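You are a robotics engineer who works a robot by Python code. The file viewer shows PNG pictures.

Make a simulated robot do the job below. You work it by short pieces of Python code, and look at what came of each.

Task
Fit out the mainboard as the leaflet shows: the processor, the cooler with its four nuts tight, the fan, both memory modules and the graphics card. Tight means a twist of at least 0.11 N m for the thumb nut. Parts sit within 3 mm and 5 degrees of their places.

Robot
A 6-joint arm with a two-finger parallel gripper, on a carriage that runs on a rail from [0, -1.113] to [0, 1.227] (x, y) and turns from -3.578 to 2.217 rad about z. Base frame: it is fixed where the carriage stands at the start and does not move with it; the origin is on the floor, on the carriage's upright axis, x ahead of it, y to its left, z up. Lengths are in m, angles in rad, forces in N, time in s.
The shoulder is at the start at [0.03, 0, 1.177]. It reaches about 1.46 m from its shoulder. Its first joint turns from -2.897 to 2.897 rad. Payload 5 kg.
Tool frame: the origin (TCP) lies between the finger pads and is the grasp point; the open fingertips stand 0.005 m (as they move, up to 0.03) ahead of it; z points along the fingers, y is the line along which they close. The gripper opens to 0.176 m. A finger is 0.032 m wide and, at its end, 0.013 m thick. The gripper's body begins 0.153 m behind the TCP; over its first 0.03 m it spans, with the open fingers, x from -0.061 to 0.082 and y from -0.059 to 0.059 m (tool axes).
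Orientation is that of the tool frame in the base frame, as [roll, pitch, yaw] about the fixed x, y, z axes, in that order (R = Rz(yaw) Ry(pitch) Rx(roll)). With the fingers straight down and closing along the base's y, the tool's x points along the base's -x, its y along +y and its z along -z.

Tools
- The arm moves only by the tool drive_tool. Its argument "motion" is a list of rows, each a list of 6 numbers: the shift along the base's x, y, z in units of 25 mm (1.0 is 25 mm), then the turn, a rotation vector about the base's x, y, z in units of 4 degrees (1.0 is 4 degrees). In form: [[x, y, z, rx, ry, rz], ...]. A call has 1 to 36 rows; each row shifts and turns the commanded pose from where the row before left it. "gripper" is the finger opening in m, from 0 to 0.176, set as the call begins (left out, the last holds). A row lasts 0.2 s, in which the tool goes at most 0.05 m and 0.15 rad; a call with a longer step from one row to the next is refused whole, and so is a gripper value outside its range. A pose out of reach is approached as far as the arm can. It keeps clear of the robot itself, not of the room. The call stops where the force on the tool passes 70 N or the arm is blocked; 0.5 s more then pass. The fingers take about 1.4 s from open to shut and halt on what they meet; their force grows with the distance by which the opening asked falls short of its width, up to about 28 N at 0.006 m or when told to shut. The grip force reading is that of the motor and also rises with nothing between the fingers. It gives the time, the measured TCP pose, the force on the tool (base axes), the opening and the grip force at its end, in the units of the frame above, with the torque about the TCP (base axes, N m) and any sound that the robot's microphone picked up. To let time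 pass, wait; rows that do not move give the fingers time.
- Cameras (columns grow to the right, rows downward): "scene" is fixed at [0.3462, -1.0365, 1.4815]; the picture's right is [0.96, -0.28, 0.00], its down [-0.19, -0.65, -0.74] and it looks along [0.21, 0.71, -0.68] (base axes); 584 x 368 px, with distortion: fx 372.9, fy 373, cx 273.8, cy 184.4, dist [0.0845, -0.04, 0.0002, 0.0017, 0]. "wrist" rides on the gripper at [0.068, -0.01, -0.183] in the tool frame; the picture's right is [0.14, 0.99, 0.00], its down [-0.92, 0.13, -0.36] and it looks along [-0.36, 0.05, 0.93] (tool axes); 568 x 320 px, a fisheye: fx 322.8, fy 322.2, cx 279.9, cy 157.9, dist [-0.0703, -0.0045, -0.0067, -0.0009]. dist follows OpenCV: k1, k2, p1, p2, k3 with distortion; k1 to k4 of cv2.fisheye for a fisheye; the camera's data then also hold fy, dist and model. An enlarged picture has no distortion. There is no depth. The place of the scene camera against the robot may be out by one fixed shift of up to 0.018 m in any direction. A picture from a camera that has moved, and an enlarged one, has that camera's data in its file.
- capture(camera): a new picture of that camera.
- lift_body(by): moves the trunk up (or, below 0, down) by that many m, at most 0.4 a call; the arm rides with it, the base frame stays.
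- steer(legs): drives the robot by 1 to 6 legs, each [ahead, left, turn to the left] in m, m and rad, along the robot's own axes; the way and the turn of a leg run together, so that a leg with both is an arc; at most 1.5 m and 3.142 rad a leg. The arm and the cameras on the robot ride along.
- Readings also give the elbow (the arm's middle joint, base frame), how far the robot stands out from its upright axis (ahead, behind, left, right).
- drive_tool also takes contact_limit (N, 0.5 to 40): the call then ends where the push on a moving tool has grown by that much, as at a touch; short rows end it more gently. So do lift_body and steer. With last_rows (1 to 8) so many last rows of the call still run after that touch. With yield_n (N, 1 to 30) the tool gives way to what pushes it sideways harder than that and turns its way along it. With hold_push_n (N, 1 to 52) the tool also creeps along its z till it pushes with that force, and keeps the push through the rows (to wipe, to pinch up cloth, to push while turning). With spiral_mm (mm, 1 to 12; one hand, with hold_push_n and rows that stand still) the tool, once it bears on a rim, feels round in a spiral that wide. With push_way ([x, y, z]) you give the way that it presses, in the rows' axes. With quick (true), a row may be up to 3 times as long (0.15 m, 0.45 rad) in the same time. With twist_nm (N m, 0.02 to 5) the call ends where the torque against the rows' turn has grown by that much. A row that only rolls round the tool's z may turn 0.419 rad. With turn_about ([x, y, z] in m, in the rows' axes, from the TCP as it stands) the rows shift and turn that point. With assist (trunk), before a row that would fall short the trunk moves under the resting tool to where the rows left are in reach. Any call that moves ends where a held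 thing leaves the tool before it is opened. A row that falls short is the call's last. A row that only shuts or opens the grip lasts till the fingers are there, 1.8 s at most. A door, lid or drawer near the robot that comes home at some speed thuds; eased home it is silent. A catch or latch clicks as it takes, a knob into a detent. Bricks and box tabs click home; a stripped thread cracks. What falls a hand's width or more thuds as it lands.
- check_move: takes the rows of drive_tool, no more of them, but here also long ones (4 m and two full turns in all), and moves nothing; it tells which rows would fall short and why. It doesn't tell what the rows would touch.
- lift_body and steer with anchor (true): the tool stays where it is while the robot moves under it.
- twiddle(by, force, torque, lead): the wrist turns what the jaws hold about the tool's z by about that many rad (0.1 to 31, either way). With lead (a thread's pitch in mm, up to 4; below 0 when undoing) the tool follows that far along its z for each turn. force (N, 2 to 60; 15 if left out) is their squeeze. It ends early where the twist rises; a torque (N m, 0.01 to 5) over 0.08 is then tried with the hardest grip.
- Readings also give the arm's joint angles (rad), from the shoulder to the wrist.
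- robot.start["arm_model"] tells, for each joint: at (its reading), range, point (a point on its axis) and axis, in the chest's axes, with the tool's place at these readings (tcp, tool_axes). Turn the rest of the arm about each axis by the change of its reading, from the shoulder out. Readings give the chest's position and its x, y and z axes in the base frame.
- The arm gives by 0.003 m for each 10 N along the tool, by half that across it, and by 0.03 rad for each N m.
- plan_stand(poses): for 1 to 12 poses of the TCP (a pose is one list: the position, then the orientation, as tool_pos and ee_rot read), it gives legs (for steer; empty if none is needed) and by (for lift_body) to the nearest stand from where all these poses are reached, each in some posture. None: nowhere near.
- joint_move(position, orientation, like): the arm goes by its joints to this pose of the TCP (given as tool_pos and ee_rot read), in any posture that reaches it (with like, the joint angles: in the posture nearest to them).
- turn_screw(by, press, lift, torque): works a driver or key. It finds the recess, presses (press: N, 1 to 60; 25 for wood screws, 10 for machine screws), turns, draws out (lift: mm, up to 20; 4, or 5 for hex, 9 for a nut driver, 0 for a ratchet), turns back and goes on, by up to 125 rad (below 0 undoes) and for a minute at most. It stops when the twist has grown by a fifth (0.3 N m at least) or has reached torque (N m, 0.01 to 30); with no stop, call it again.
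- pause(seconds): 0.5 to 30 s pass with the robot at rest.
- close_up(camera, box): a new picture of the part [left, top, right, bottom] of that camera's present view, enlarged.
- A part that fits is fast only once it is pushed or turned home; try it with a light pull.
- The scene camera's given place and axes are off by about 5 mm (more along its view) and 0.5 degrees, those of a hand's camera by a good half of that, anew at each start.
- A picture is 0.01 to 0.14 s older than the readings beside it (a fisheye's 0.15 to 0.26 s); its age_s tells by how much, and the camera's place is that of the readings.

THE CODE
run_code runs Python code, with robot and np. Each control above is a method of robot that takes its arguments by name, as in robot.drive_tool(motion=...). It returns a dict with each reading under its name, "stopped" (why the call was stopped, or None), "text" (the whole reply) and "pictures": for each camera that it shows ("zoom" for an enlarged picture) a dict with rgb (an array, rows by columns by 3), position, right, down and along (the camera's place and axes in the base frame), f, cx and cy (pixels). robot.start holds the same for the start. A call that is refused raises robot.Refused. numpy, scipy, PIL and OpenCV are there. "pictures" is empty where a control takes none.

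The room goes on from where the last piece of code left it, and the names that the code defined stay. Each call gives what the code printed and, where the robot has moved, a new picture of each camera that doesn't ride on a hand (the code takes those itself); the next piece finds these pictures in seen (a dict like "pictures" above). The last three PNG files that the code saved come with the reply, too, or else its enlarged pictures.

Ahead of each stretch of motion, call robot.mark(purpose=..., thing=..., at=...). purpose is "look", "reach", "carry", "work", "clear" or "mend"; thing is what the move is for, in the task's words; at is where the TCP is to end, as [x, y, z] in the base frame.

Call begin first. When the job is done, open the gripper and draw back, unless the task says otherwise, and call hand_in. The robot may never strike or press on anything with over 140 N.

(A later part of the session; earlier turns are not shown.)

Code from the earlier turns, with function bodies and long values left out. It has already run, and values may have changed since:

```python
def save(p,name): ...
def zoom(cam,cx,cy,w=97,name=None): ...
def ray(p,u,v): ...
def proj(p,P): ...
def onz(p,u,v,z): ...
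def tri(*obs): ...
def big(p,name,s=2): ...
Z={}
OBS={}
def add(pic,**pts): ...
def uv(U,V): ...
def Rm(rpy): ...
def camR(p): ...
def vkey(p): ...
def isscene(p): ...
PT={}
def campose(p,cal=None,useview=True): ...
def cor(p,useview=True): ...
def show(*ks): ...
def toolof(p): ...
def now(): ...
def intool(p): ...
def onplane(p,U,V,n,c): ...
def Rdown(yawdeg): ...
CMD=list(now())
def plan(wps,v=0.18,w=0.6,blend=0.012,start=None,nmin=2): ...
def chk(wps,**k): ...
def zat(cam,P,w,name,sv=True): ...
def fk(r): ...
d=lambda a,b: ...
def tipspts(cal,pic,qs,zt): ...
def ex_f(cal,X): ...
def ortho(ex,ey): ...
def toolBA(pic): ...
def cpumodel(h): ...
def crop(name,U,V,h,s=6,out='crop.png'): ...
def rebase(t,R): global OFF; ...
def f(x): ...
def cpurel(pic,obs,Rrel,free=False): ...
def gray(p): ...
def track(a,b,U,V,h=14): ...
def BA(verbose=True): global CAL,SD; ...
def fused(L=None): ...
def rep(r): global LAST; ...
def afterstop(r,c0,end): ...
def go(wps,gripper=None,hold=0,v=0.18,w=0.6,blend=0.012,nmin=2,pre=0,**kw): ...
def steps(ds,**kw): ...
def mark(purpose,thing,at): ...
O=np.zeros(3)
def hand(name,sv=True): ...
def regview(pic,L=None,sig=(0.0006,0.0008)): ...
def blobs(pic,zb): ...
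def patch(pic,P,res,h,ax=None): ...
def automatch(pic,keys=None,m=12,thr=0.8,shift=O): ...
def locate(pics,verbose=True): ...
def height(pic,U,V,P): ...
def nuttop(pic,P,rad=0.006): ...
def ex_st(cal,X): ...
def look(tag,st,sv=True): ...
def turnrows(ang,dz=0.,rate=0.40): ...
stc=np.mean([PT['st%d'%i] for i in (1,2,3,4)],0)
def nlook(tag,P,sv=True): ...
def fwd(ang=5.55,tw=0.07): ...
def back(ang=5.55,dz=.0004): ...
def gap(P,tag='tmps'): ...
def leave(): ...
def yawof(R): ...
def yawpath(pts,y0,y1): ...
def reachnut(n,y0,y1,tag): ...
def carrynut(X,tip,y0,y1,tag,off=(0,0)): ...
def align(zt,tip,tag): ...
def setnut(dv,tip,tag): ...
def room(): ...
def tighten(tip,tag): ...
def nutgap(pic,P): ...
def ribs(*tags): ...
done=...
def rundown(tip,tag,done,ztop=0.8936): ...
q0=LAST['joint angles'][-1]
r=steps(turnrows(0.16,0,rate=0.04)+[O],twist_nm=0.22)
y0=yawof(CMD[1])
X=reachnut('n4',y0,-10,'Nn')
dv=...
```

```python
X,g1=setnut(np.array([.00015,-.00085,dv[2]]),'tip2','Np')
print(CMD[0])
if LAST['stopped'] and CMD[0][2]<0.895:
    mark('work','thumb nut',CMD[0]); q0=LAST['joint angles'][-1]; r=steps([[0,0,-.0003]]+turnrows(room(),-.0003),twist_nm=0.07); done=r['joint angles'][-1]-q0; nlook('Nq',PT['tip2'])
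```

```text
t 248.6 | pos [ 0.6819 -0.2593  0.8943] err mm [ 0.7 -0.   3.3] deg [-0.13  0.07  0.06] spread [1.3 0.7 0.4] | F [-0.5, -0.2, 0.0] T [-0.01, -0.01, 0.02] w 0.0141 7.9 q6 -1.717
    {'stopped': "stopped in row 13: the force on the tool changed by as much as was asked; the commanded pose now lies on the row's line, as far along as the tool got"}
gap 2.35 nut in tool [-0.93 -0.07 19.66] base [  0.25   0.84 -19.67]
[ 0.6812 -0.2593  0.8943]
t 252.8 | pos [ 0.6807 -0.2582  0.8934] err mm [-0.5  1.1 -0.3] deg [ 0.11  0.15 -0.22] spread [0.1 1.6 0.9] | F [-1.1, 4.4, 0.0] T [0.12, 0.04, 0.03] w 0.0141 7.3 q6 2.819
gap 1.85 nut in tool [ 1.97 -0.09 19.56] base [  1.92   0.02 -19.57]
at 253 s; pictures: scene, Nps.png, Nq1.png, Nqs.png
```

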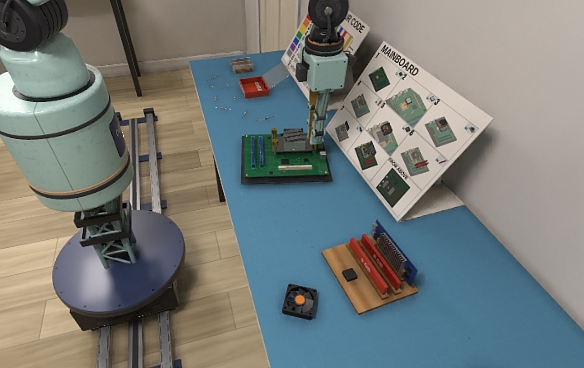

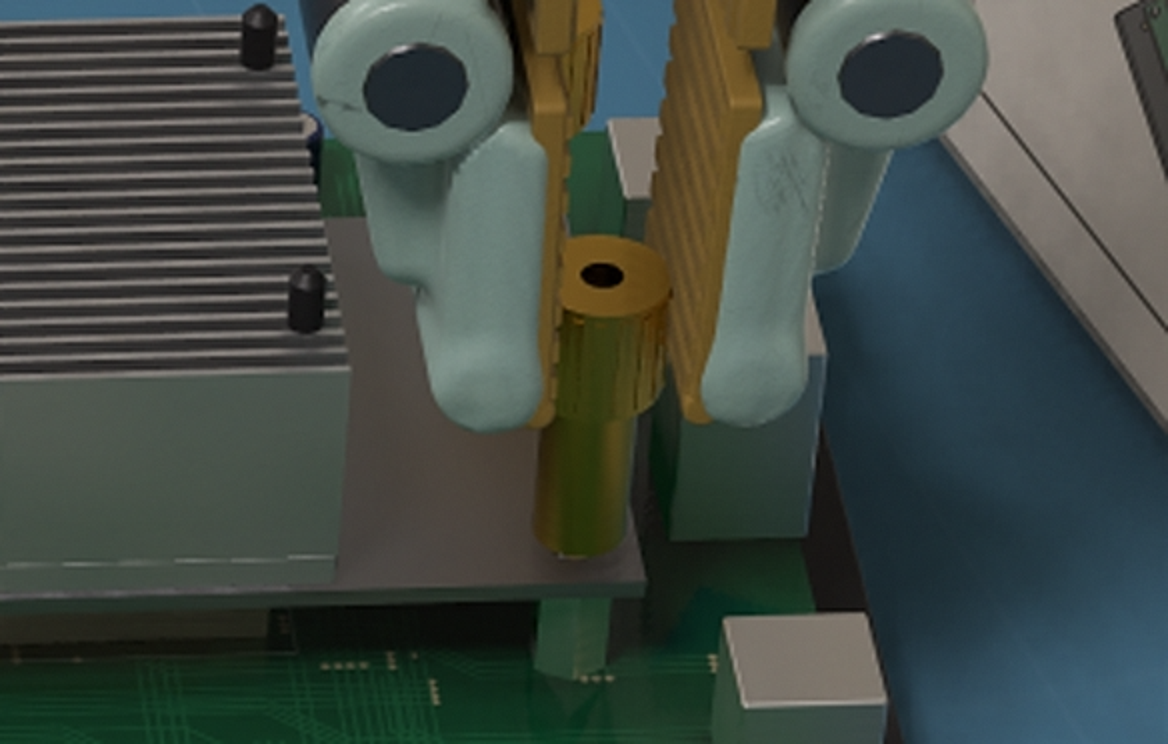

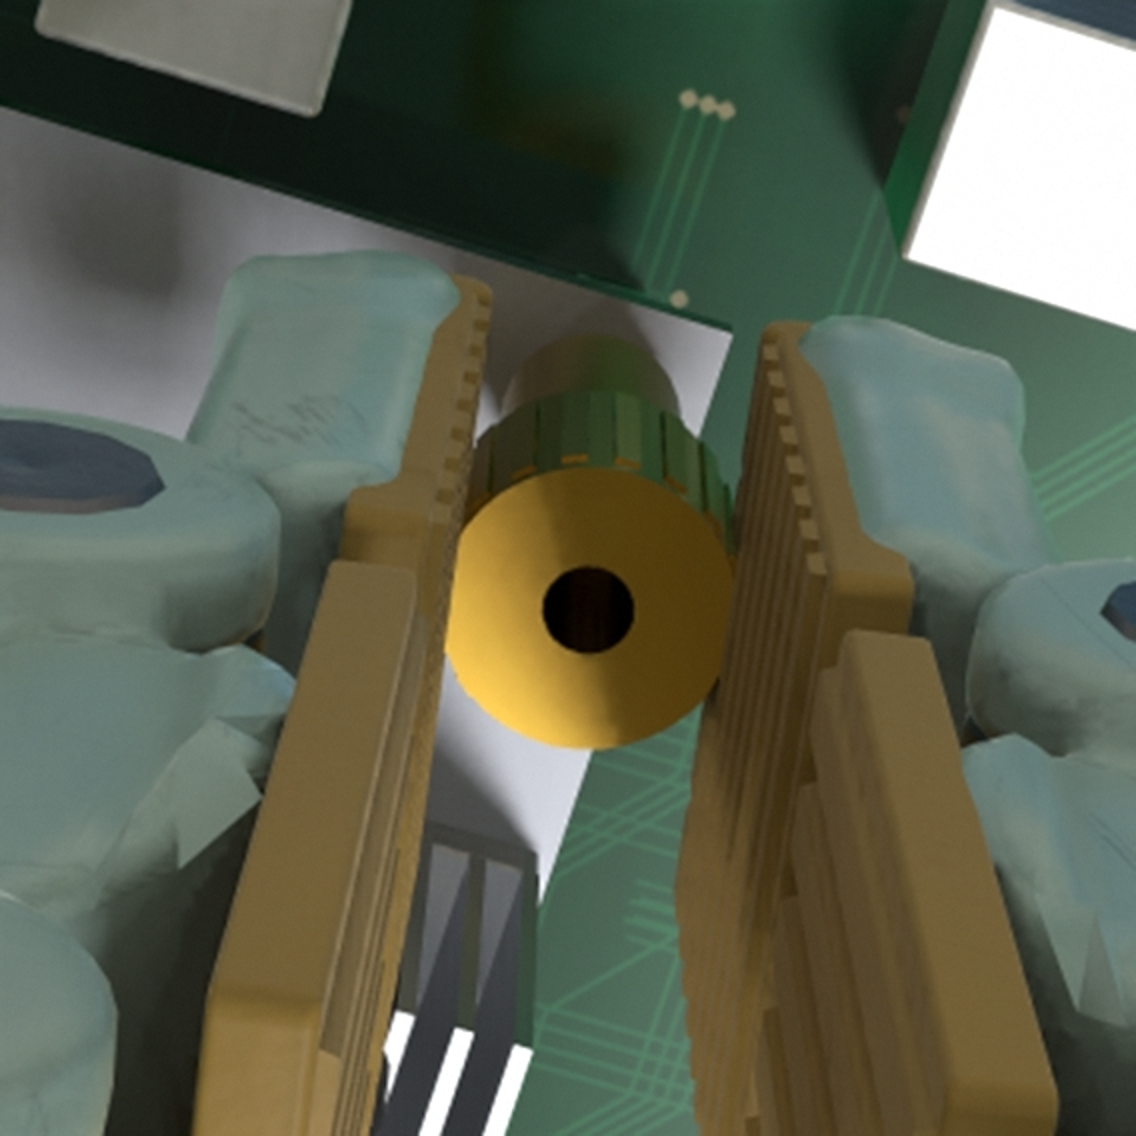

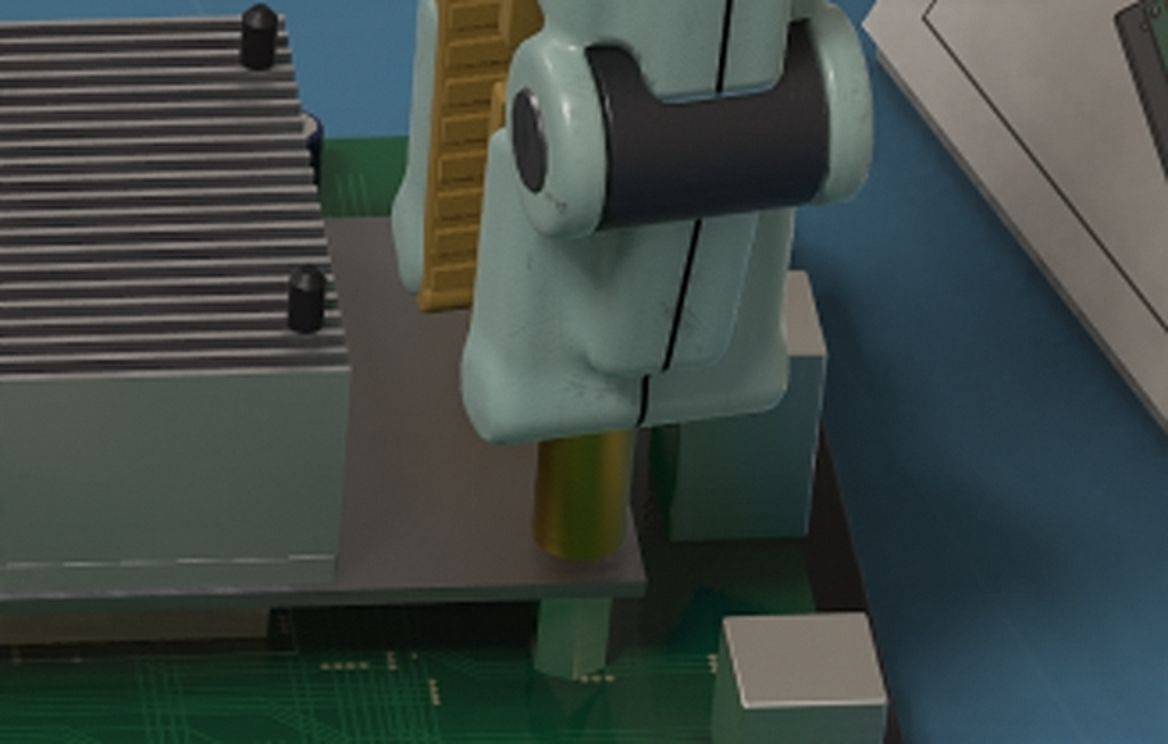

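```python
SHIFT=[np.array([.0006,.0008,0])]
def back(ang=5.55,dz=.0004):
    s=SHIFT.pop() if SHIFT else O
    return steps([s]+([O] if s.any() else [])+turnrows(-ang,dz),gripper=0.0178,twist_nm=0.07)
def tighten(tip,tag):
    q0=LAST['joint angles'][-1]
    r=steps([O,O]+turnrows(min(0.8,2.9-q0),0,rate=0.05),gripper=0.006,twist_nm=0.18); print('tightened by',r['joint angles'][-1]-q0)
    nlook(tag,PT[tip]); return r
r=rundown('tip2','Nr',done,0.8932)
if r: tighten('tip2','Nt'); ribs('Nr','Nt')
```

```text
t 258.0 | pos [ 0.6806 -0.2589  0.8933] err mm [-1.2 -0.4  0.1] deg [0.   0.2  0.57] spread [1.5 1.9 1.1] | F [-0.4, 0.5, -0.4] T [-0.02, -0.01, 0.02] w 0.0178 0.1 q6 -2.812
t 262.8 | pos [ 0.6818 -0.2586  0.8924] err mm [ 0.  -0.  -0.4] deg [-0.16 -0.08  0.19] spread [1.1 2.6 0.8] | F [1.2, 3.8, -0.8] T [0.01, -0.13, -0.01] w 0.0138 9.1 q6 2.819
   gap 1.2
t 268.8 | pos [ 0.6812 -0.2593  0.8936] err mm [-0.6 -0.8  0.4] deg [0.01 0.3  0.26] spread [1.1 3.2 0.2] | F [0.3, 0.9, 0.2] T [0.0, -0.01, 0.0] w 0.0175 0.0 q6 -2.805
t 273.8 | pos [ 0.6813 -0.2583  0.8933] err mm [-0.5  0.2  0.5] deg [-0.16 -0.4  -0.16] spread [1.3 3.5 0.9] | F [0.7, 0.4, 0.2] T [0.01, -0.08, 0.0] w 0.014 9.1 q6 2.817
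   gap 0.65
t 278.4 | pos [ 0.6809 -0.2581  0.8937] err mm [-0.9  0.4  0.5] deg [-0.01  0.02  0.52] spread [1.3 2.4 0.5] | F [-0.4, 0.8, -0.3] T [-0.01, 0.02, -0.05] w 0.0176 0.1 q6 -2.813
t 283.1 | pos [ 0.6822 -0.2582  0.8933] err mm [0.4 0.3 0.5] deg [-0.2   0.22 -0.04] spread [1.2 2.3 0.5] | F [0.1, 3.0, 0.2] T [0.03, -0.03, 0.06] w 0.014 9.6 q6 2.827
   gap -0.05
t 287.8 | pos [ 0.6823 -0.2583  0.8936] err mm [0.5 0.2 0.8] deg [0.08 0.18 0.24] spread [1.9 4.1 0.9] | F [-0.5, 0.5, -0.7] T [0.01, -0.02, 0.01] w 0.0175 0.0 q6 -2.461
t 292.6 | pos [ 0.6825 -0.2582  0.8929] err mm [0.7 0.4 0.4] deg [ 0.02  0.08 35.17] spread [2.  3.6 0.3] | F [-0.5, -0.4, 0.3] T [0.03, 0.03, -0.05] w 0.0139 10.7 q6 1.534
    {'stopped': 'stopped in row 18: the torque grew by the amount asked; the commanded pose is now the measured one'}
turned 25.424000000000003
gap -0.55 nut in tool [ 1.45 -0.16 20.6 ] base [  0.3    1.42 -20.61]
t 297.6 | pos [ 0.6818 -0.2586  0.8931] err mm [-0.7 -0.4  0.3] deg [ 0.04  0.01 24.79] spread [1.3 5.1 0.9] | F [1.1, 0.4, 0.6] T [-0.05, 0.02, -0.04] w 0.0139 27.8 q6 1.902
    {'stopped': 'stopped in row 11: the torque grew by the amount asked; the commanded pose is now the measured one'}
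tightened by 0.3679999999999999
gap -0.9 nut in tool [ 1.37 -0.12 20.87] base [  0.77   1.12 -20.87]
at 298 s; pictures: scene, Nt1.png, Nts.png, ribs.png
```

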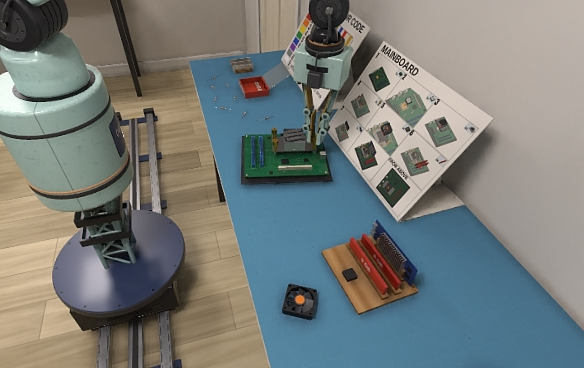

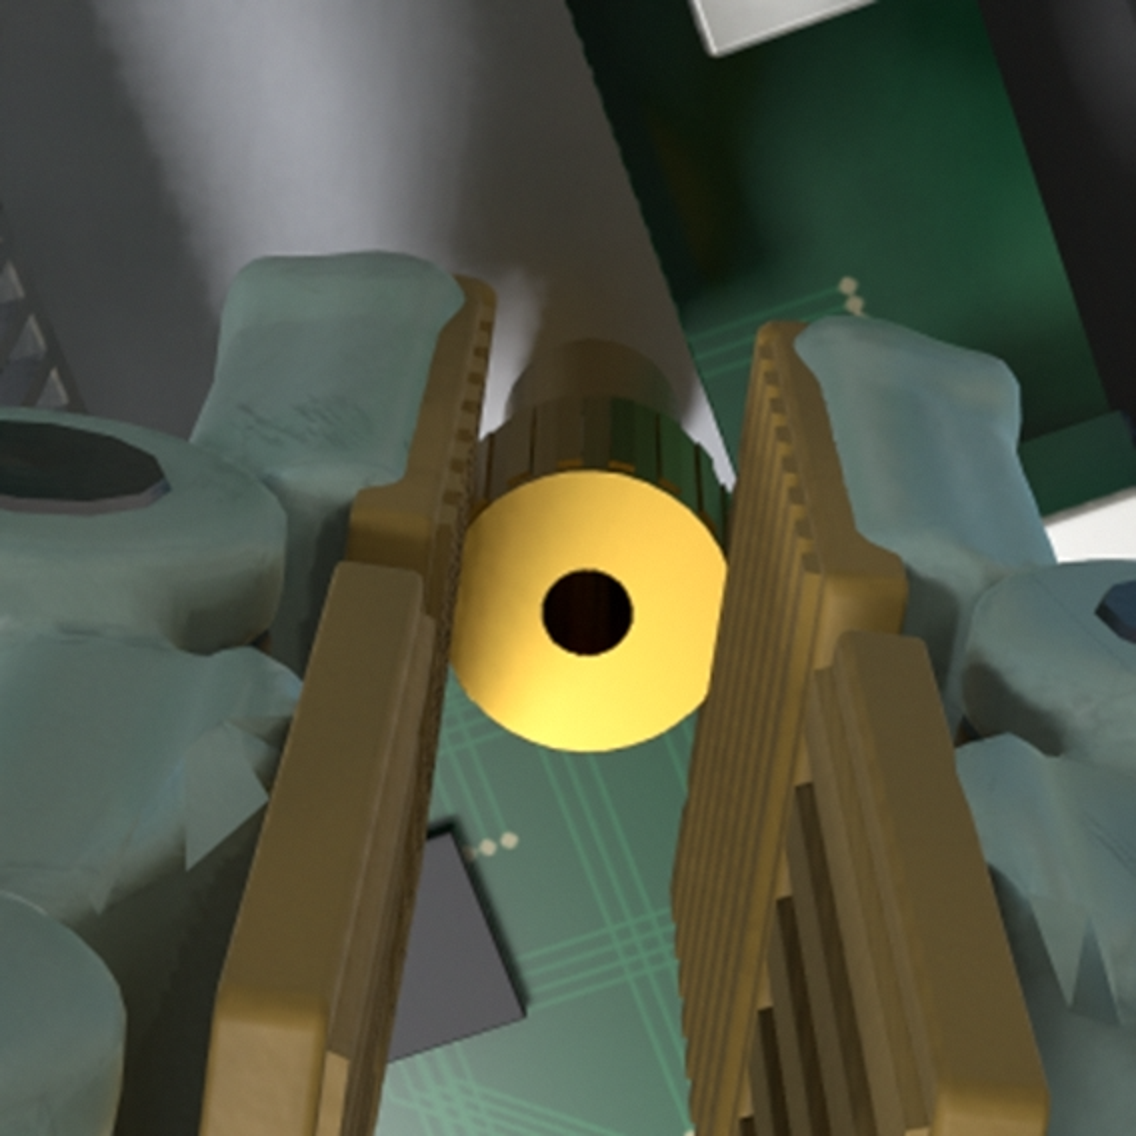

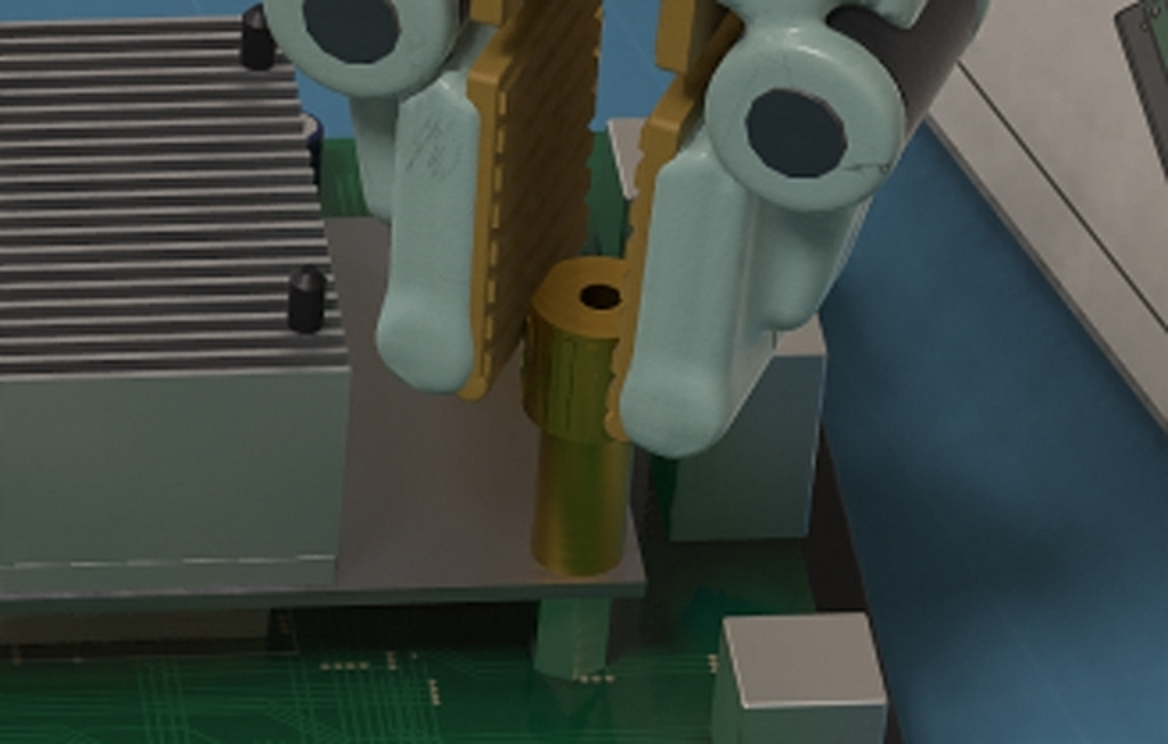

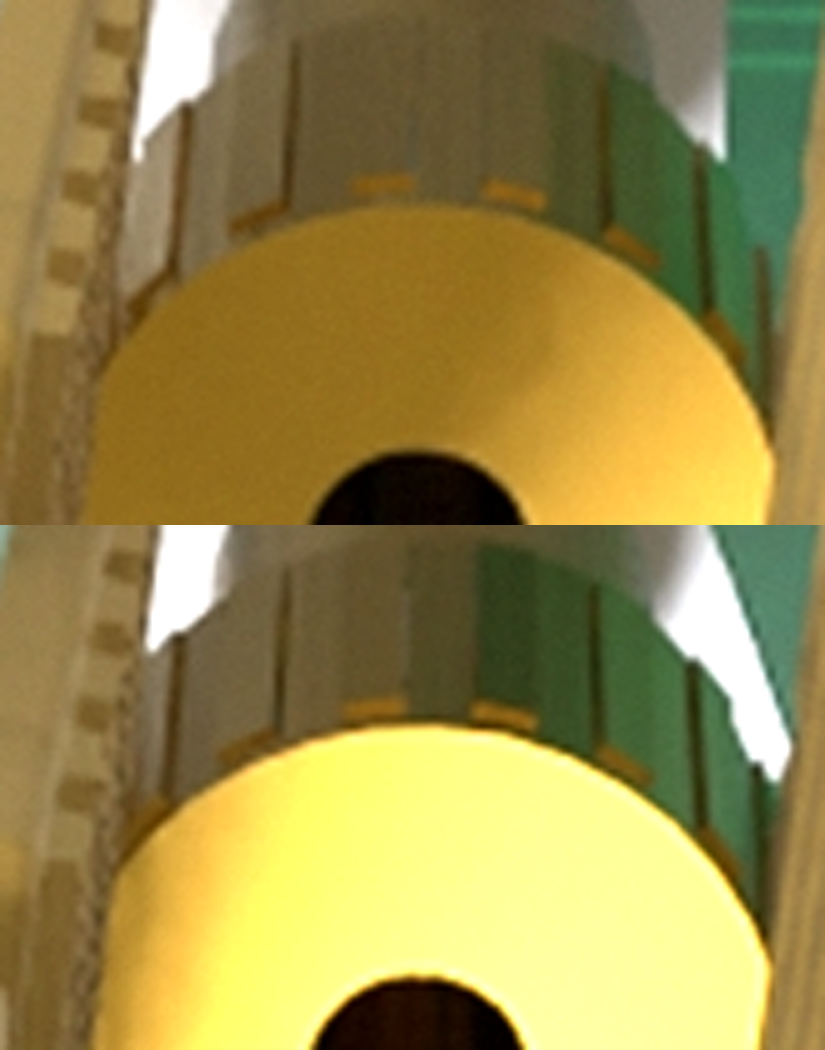

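```python
q0=LAST['joint angles'][-1]
r=steps(turnrows(0.12,0,rate=0.04)+[O],twist_nm=0.23); print(r['joint angles'][-1]-q0)
leave()
Z['l6']=zoom('scene',393,186,42); big(Z['l6'],'l6.png')
Z['fs']=zoom('scene',300,301,70); big(Z['fs'],'fs.png')
Z['Us2']=zat('scene',stc+[0,0,.03],55,'Us2')
```

```text
t 299.4 | pos [ 0.6818 -0.2584  0.8929] err mm [ 0.   0.2 -0.2] deg [-0.01  0.    0.34] spread [1.2 4.4 0.4] | F [0.5, 0.3, 0.0] T [0.0, 0.0, 0.15] w 0.0139 27.2 q6 2.016
0.1140000000000001
t 300.6 | pos [ 0.6812 -0.2591  0.9155] err mm [-0.6 -0.5  0.5] deg [-0.03 -0.12  0.22] spread [1.6 1.4 1.3] | F [-0.6, 0.4, 0.3] T [0.0, -0.03, 0.02] w 0.0179 0.1 q6 2.018
at 301 s; pictures: scene, l6.png, fs.png, Us2.png
```

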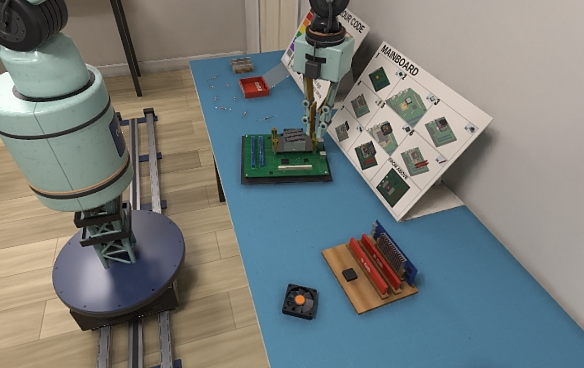

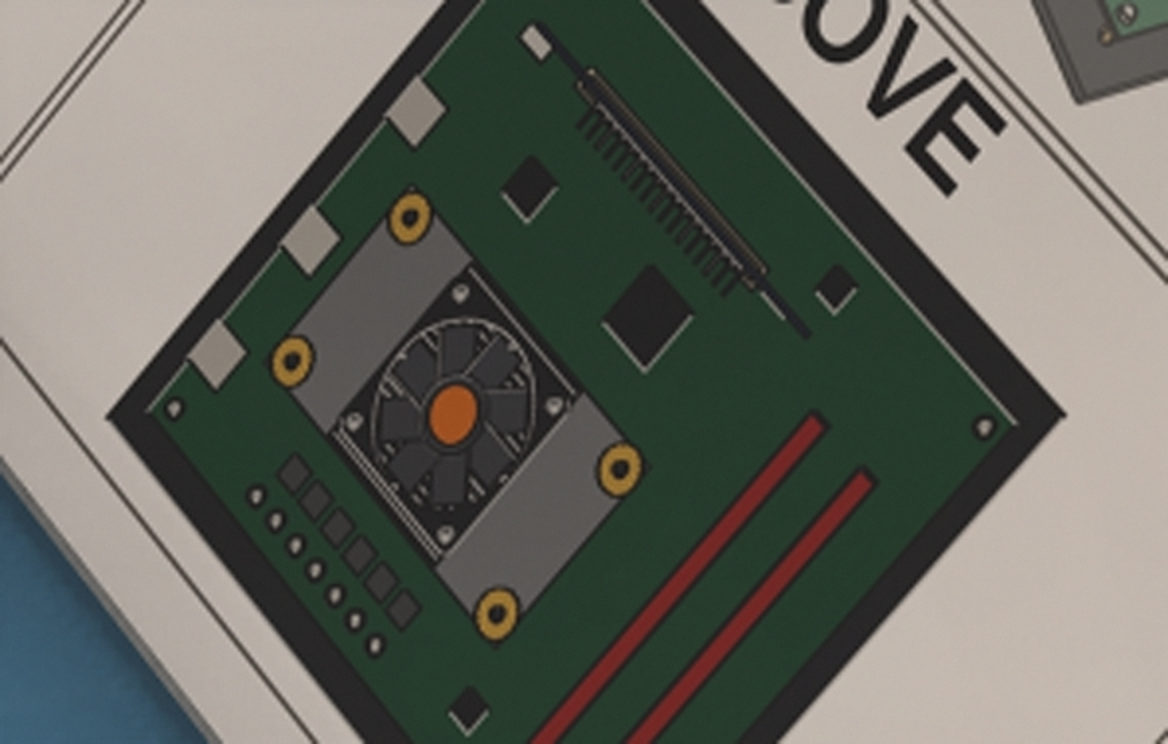

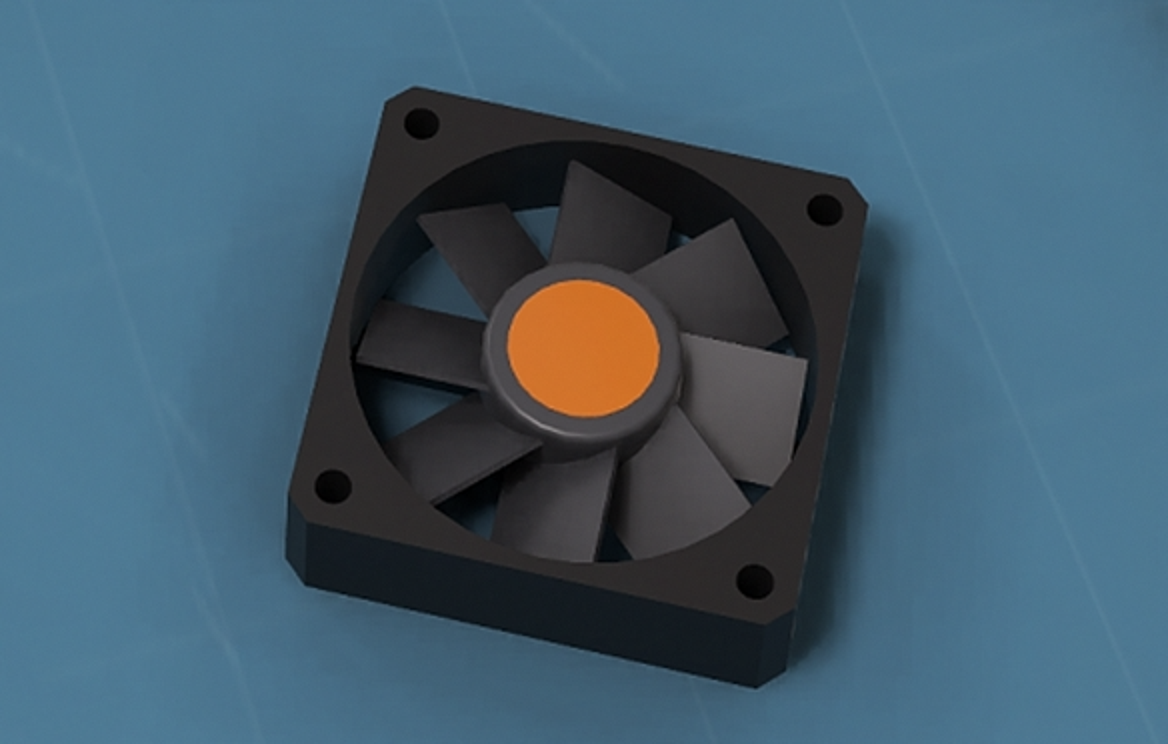

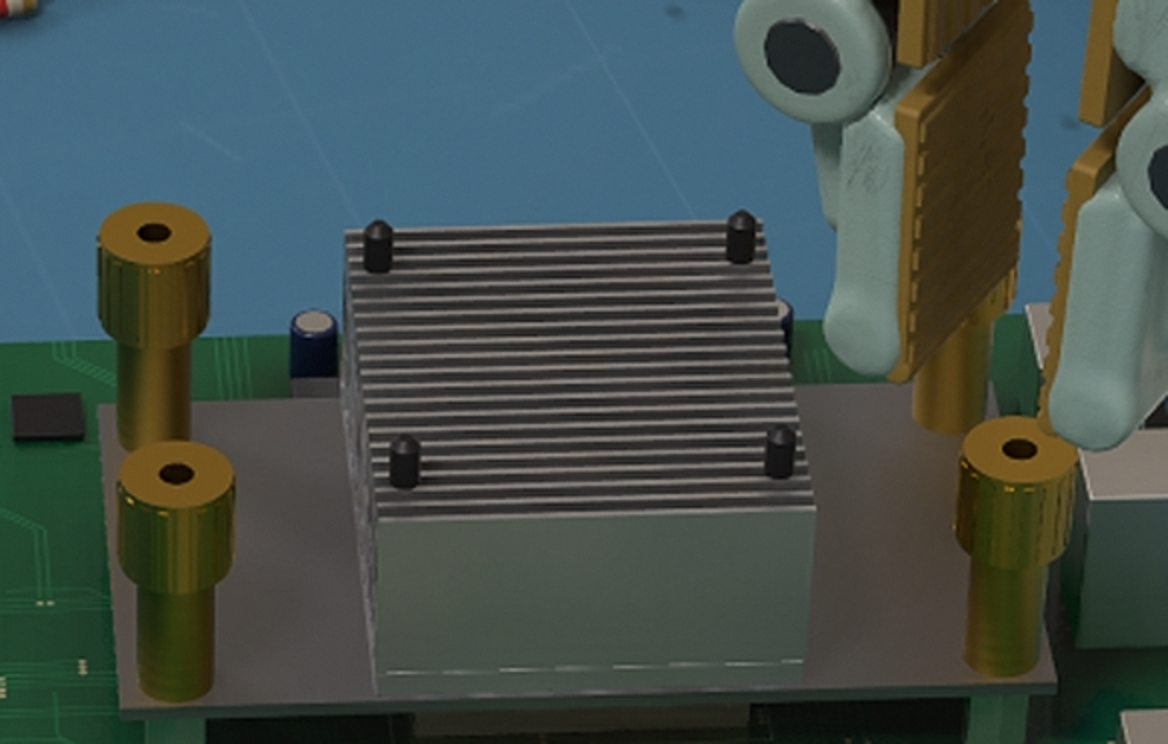

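```python
add('fs',F1=(333,486),F2=(422,123),F3=(825,209),F4=(755,582))
zf=PT['F1'][2]; FH=[onz(cor('fs'),*uv(*OBS['F%d'%i]['fs']),zf) for i in (1,2,3,4)]; fc=np.mean(FH,0); e=FH[1]-FH[0]+FH[2]-FH[3]; e2=FH[3]-FH[0]+FH[2]-FH[1]
fy=(np.degrees(np.arctan2(e[1],e[0]))+np.degrees(np.arctan2(e2[1],e2[0]))+90)/2; print(fc,fy,np.linalg.norm(e)/2,np.linalg.norm(e2)/2)
g=np.r_[fc[:2],0.832]
mark('reach','fan',g)
r=go([(np.r_[g[:2],.90],Rdown(fy-180)),(g,None)],gripper=0.076,hold=2)
Z['Fa']=zoom('wrist',277,140,160); big(Z['Fa'],'Fa.png'); regview('Fa')
Z['Fw']=robot.capture(camera='wrist')['pictures']['wrist']; big(Z['Fw'],'Fw.png')
zat('scene',fc,80,'Fas');
```

```text
[ 0.4929 -0.687   0.8157] 60.302838328102894 0.05002223862987179 0.04995577238696854
t 304.7 | pos [ 0.4938 -0.6864  0.8321] err mm [0.8 0.6 0.1] deg [ 0.03 -0.12  0.08] spread [1.5 2.9 1.7] | F [0.1, -0.2, 0.4] T [0.03, -0.01, -0.02] w 0.0753 0.1 q6 1.108
    {'mean force': [0.23, -0.51, -0.5]}
at 305 s; pictures: scene, Fa.png, Fw.png, Fas.png
```

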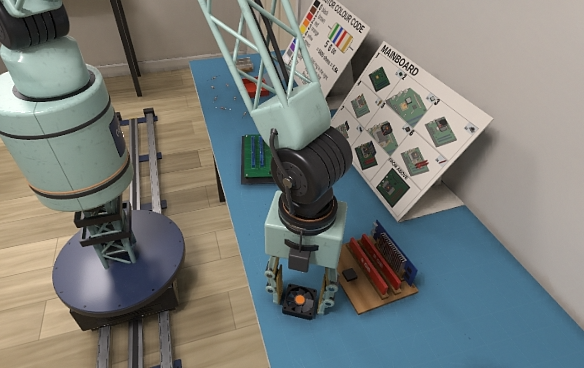

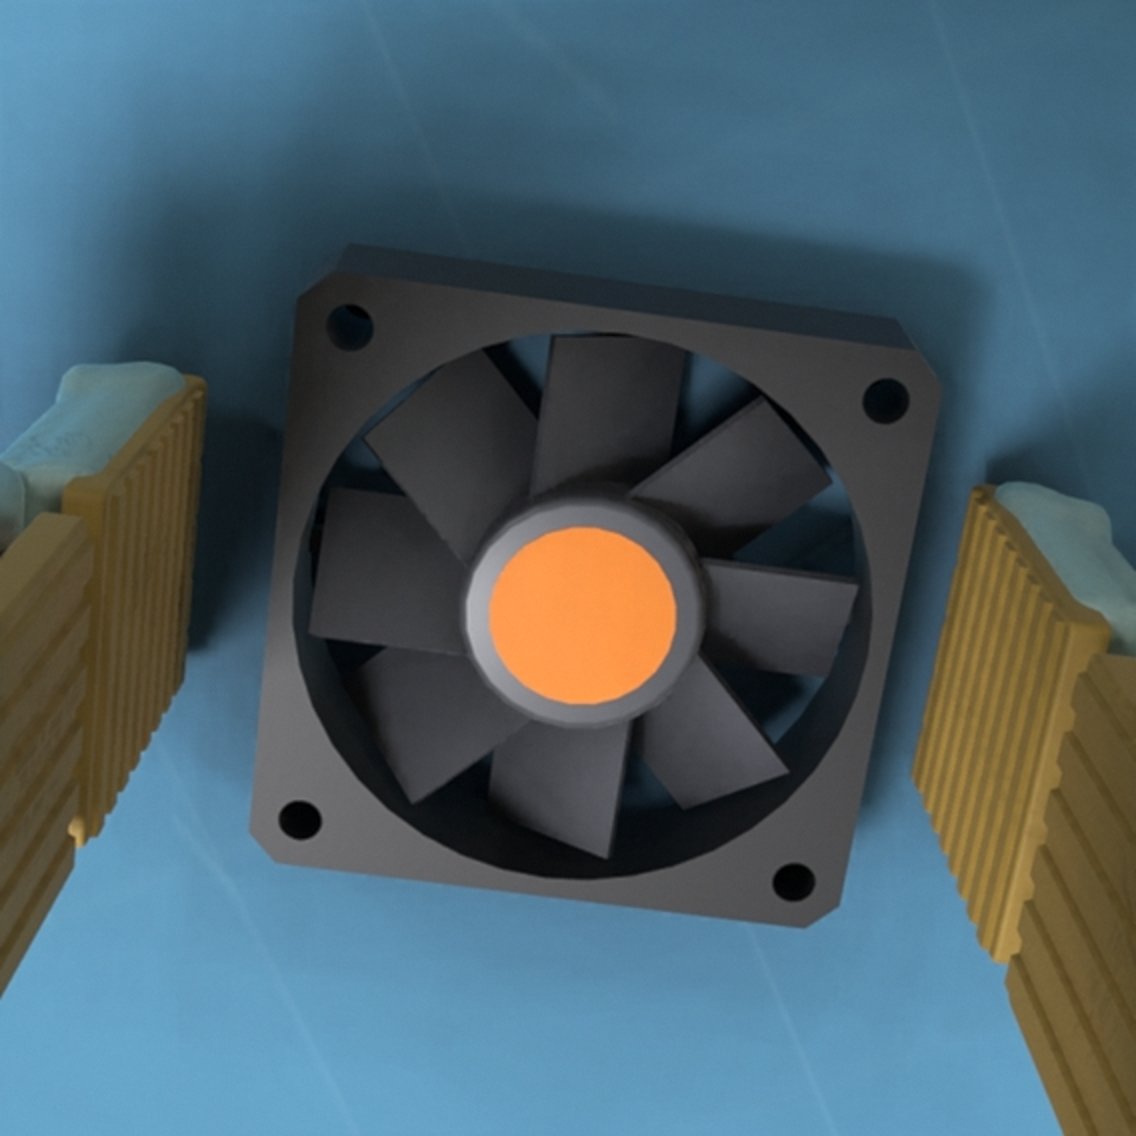

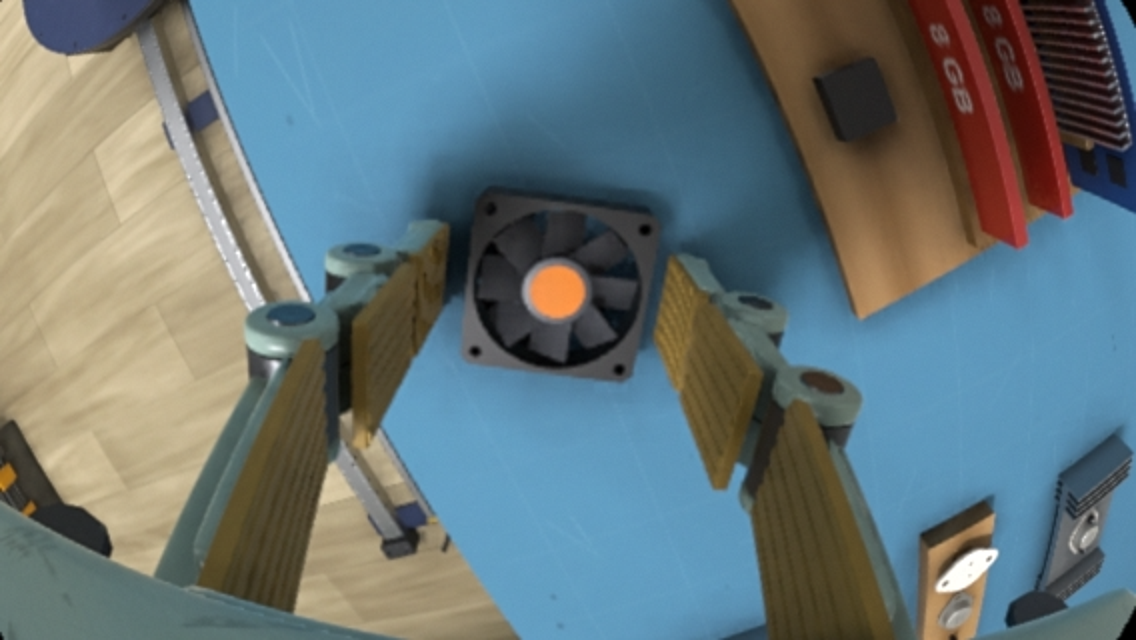

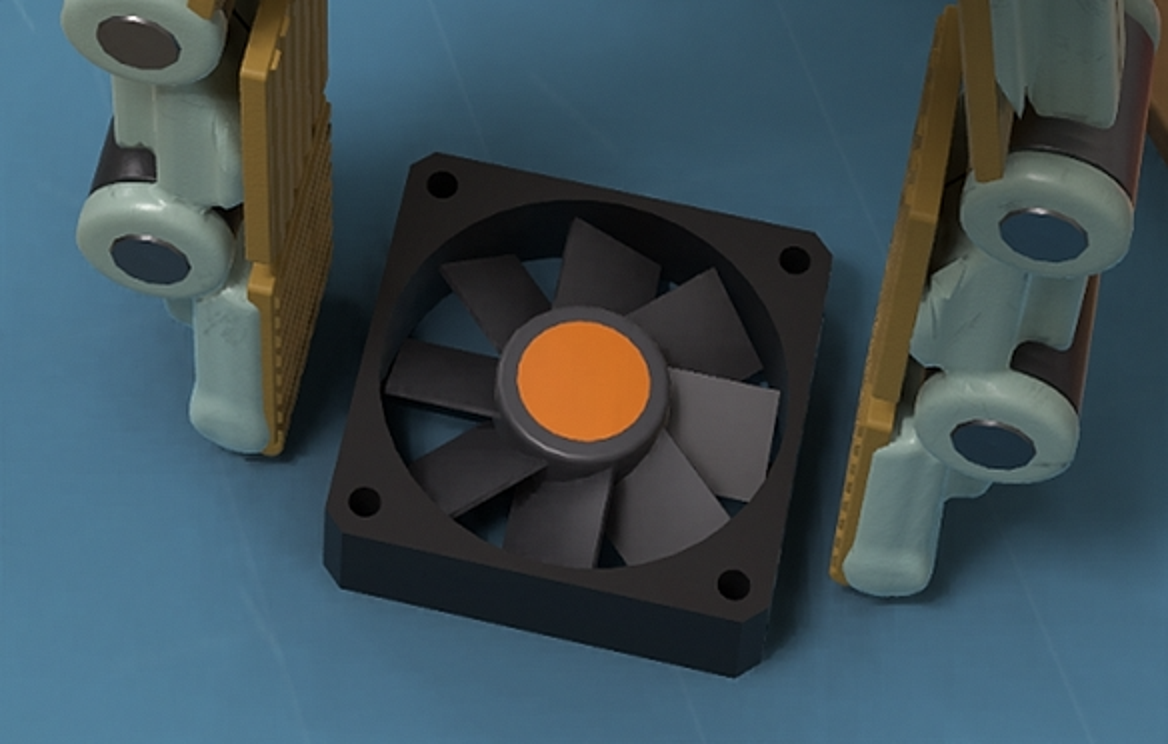

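```python
Z['Fr']=zoom('wrist',505,75,125)
add('Fa',F2=(350,328),F3=(886,401),F1=(300,820),F4=(794,882))
t,R=locate(['Fa']); fc=np.mean([PT['F%d'%i] for i in (1,2,3,4)],0); fin=R.T@(fc-t); print(fin)
PINS=[onz(cor('Us2'),*uv(*q),PT['pin1'][2]) for q in [(404,439),(781,428),(742,214),(378,224)]]; pc=np.mean(PINS,0); e=PINS[1]-PINS[0]+PINS[2]-PINS[3]; e2=PINS[3]-PINS[0]+PINS[2]-PINS[1]
pyaw=(np.degrees(np.arctan2(e[1],e[0]))+np.degrees(np.arctan2(e2[1],e2[0]))-90)/2; print(pc,pyaw,np.mean([PT['pin%d'%i] for i in (1,2,3,4)],0),stc)
r=steps([R@[0,fin[1],0],O,O,O],gripper=0.050)
Z['Fb']=zoom('wrist',277,140,160)
Rp=Rdown(pyaw-90); g=pc+[0,0,fin[2]+.015+.003]-Rp@[fin[0],0,0]-[0,.0005,0]
mark('carry','fan',g-[0,0,.0095])
if 0.056<r['width']<0.062:
    r=go([(np.r_[CMD[0][:2],.88],None),(np.r_[CMD[0][:2]*.7+g[:2]*.3,.925],Rdown(fy-175)),(np.r_[g[:2],.932],Rp),(g,None)],hold=3)
    Z['Fc']=zoom('wrist',277,140,160); big(Z['Fc'],'Fc.png'); regview('Fc'); Z['Fc2']=zoom('wrist',280,160,330); big(Z['Fc2'],'Fc2.png')
    zat('scene',stc+[0,0,.04],55,'Fcs');
```

```text
located [ 0.4915 -0.6874  0.8319] vs cmd mm [-1.48 -0.33 -0.1 ] deg [ 0.04 -0.11  0.11] rms px 0.53 4
[0.0008 0.001  0.0162]
[ 0.6325 -0.218   0.874 ] -13.038860486688748 [ 0.6328 -0.2178  0.874 ] [ 0.6327 -0.2184  0.8358]
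t 305.6 | pos [ 0.4947 -0.6876  0.8323] err mm [ 0.9 -0.   0.3] deg [ 0.04 -0.18  0.06] spread [0.8 2.9 0.5] | F [-0.6, 0.0, 1.1] T [0.01, -0.02, 0.03] w 0.0597 23.5 q6 1.108
    {'mean force': [0.17, 0.06, 0.36]}
t 310.1 | pos [ 0.6327 -0.2193  0.9079] err mm [ 0.4 -0.  -0.2] deg [ 0.08  0.06 -0.02] spread [1.4 1.8 2.3] | F [-0.5, -0.3, 0.3] T [-0.01, 0.02, 0.01] w 0.0597 23.9 q6 1.447
    {'mean force': [-0.19, 0.17, -0.51]}
at 310 s; pictures: scene, Fc.png, Fc2.png, Fcs.png
```

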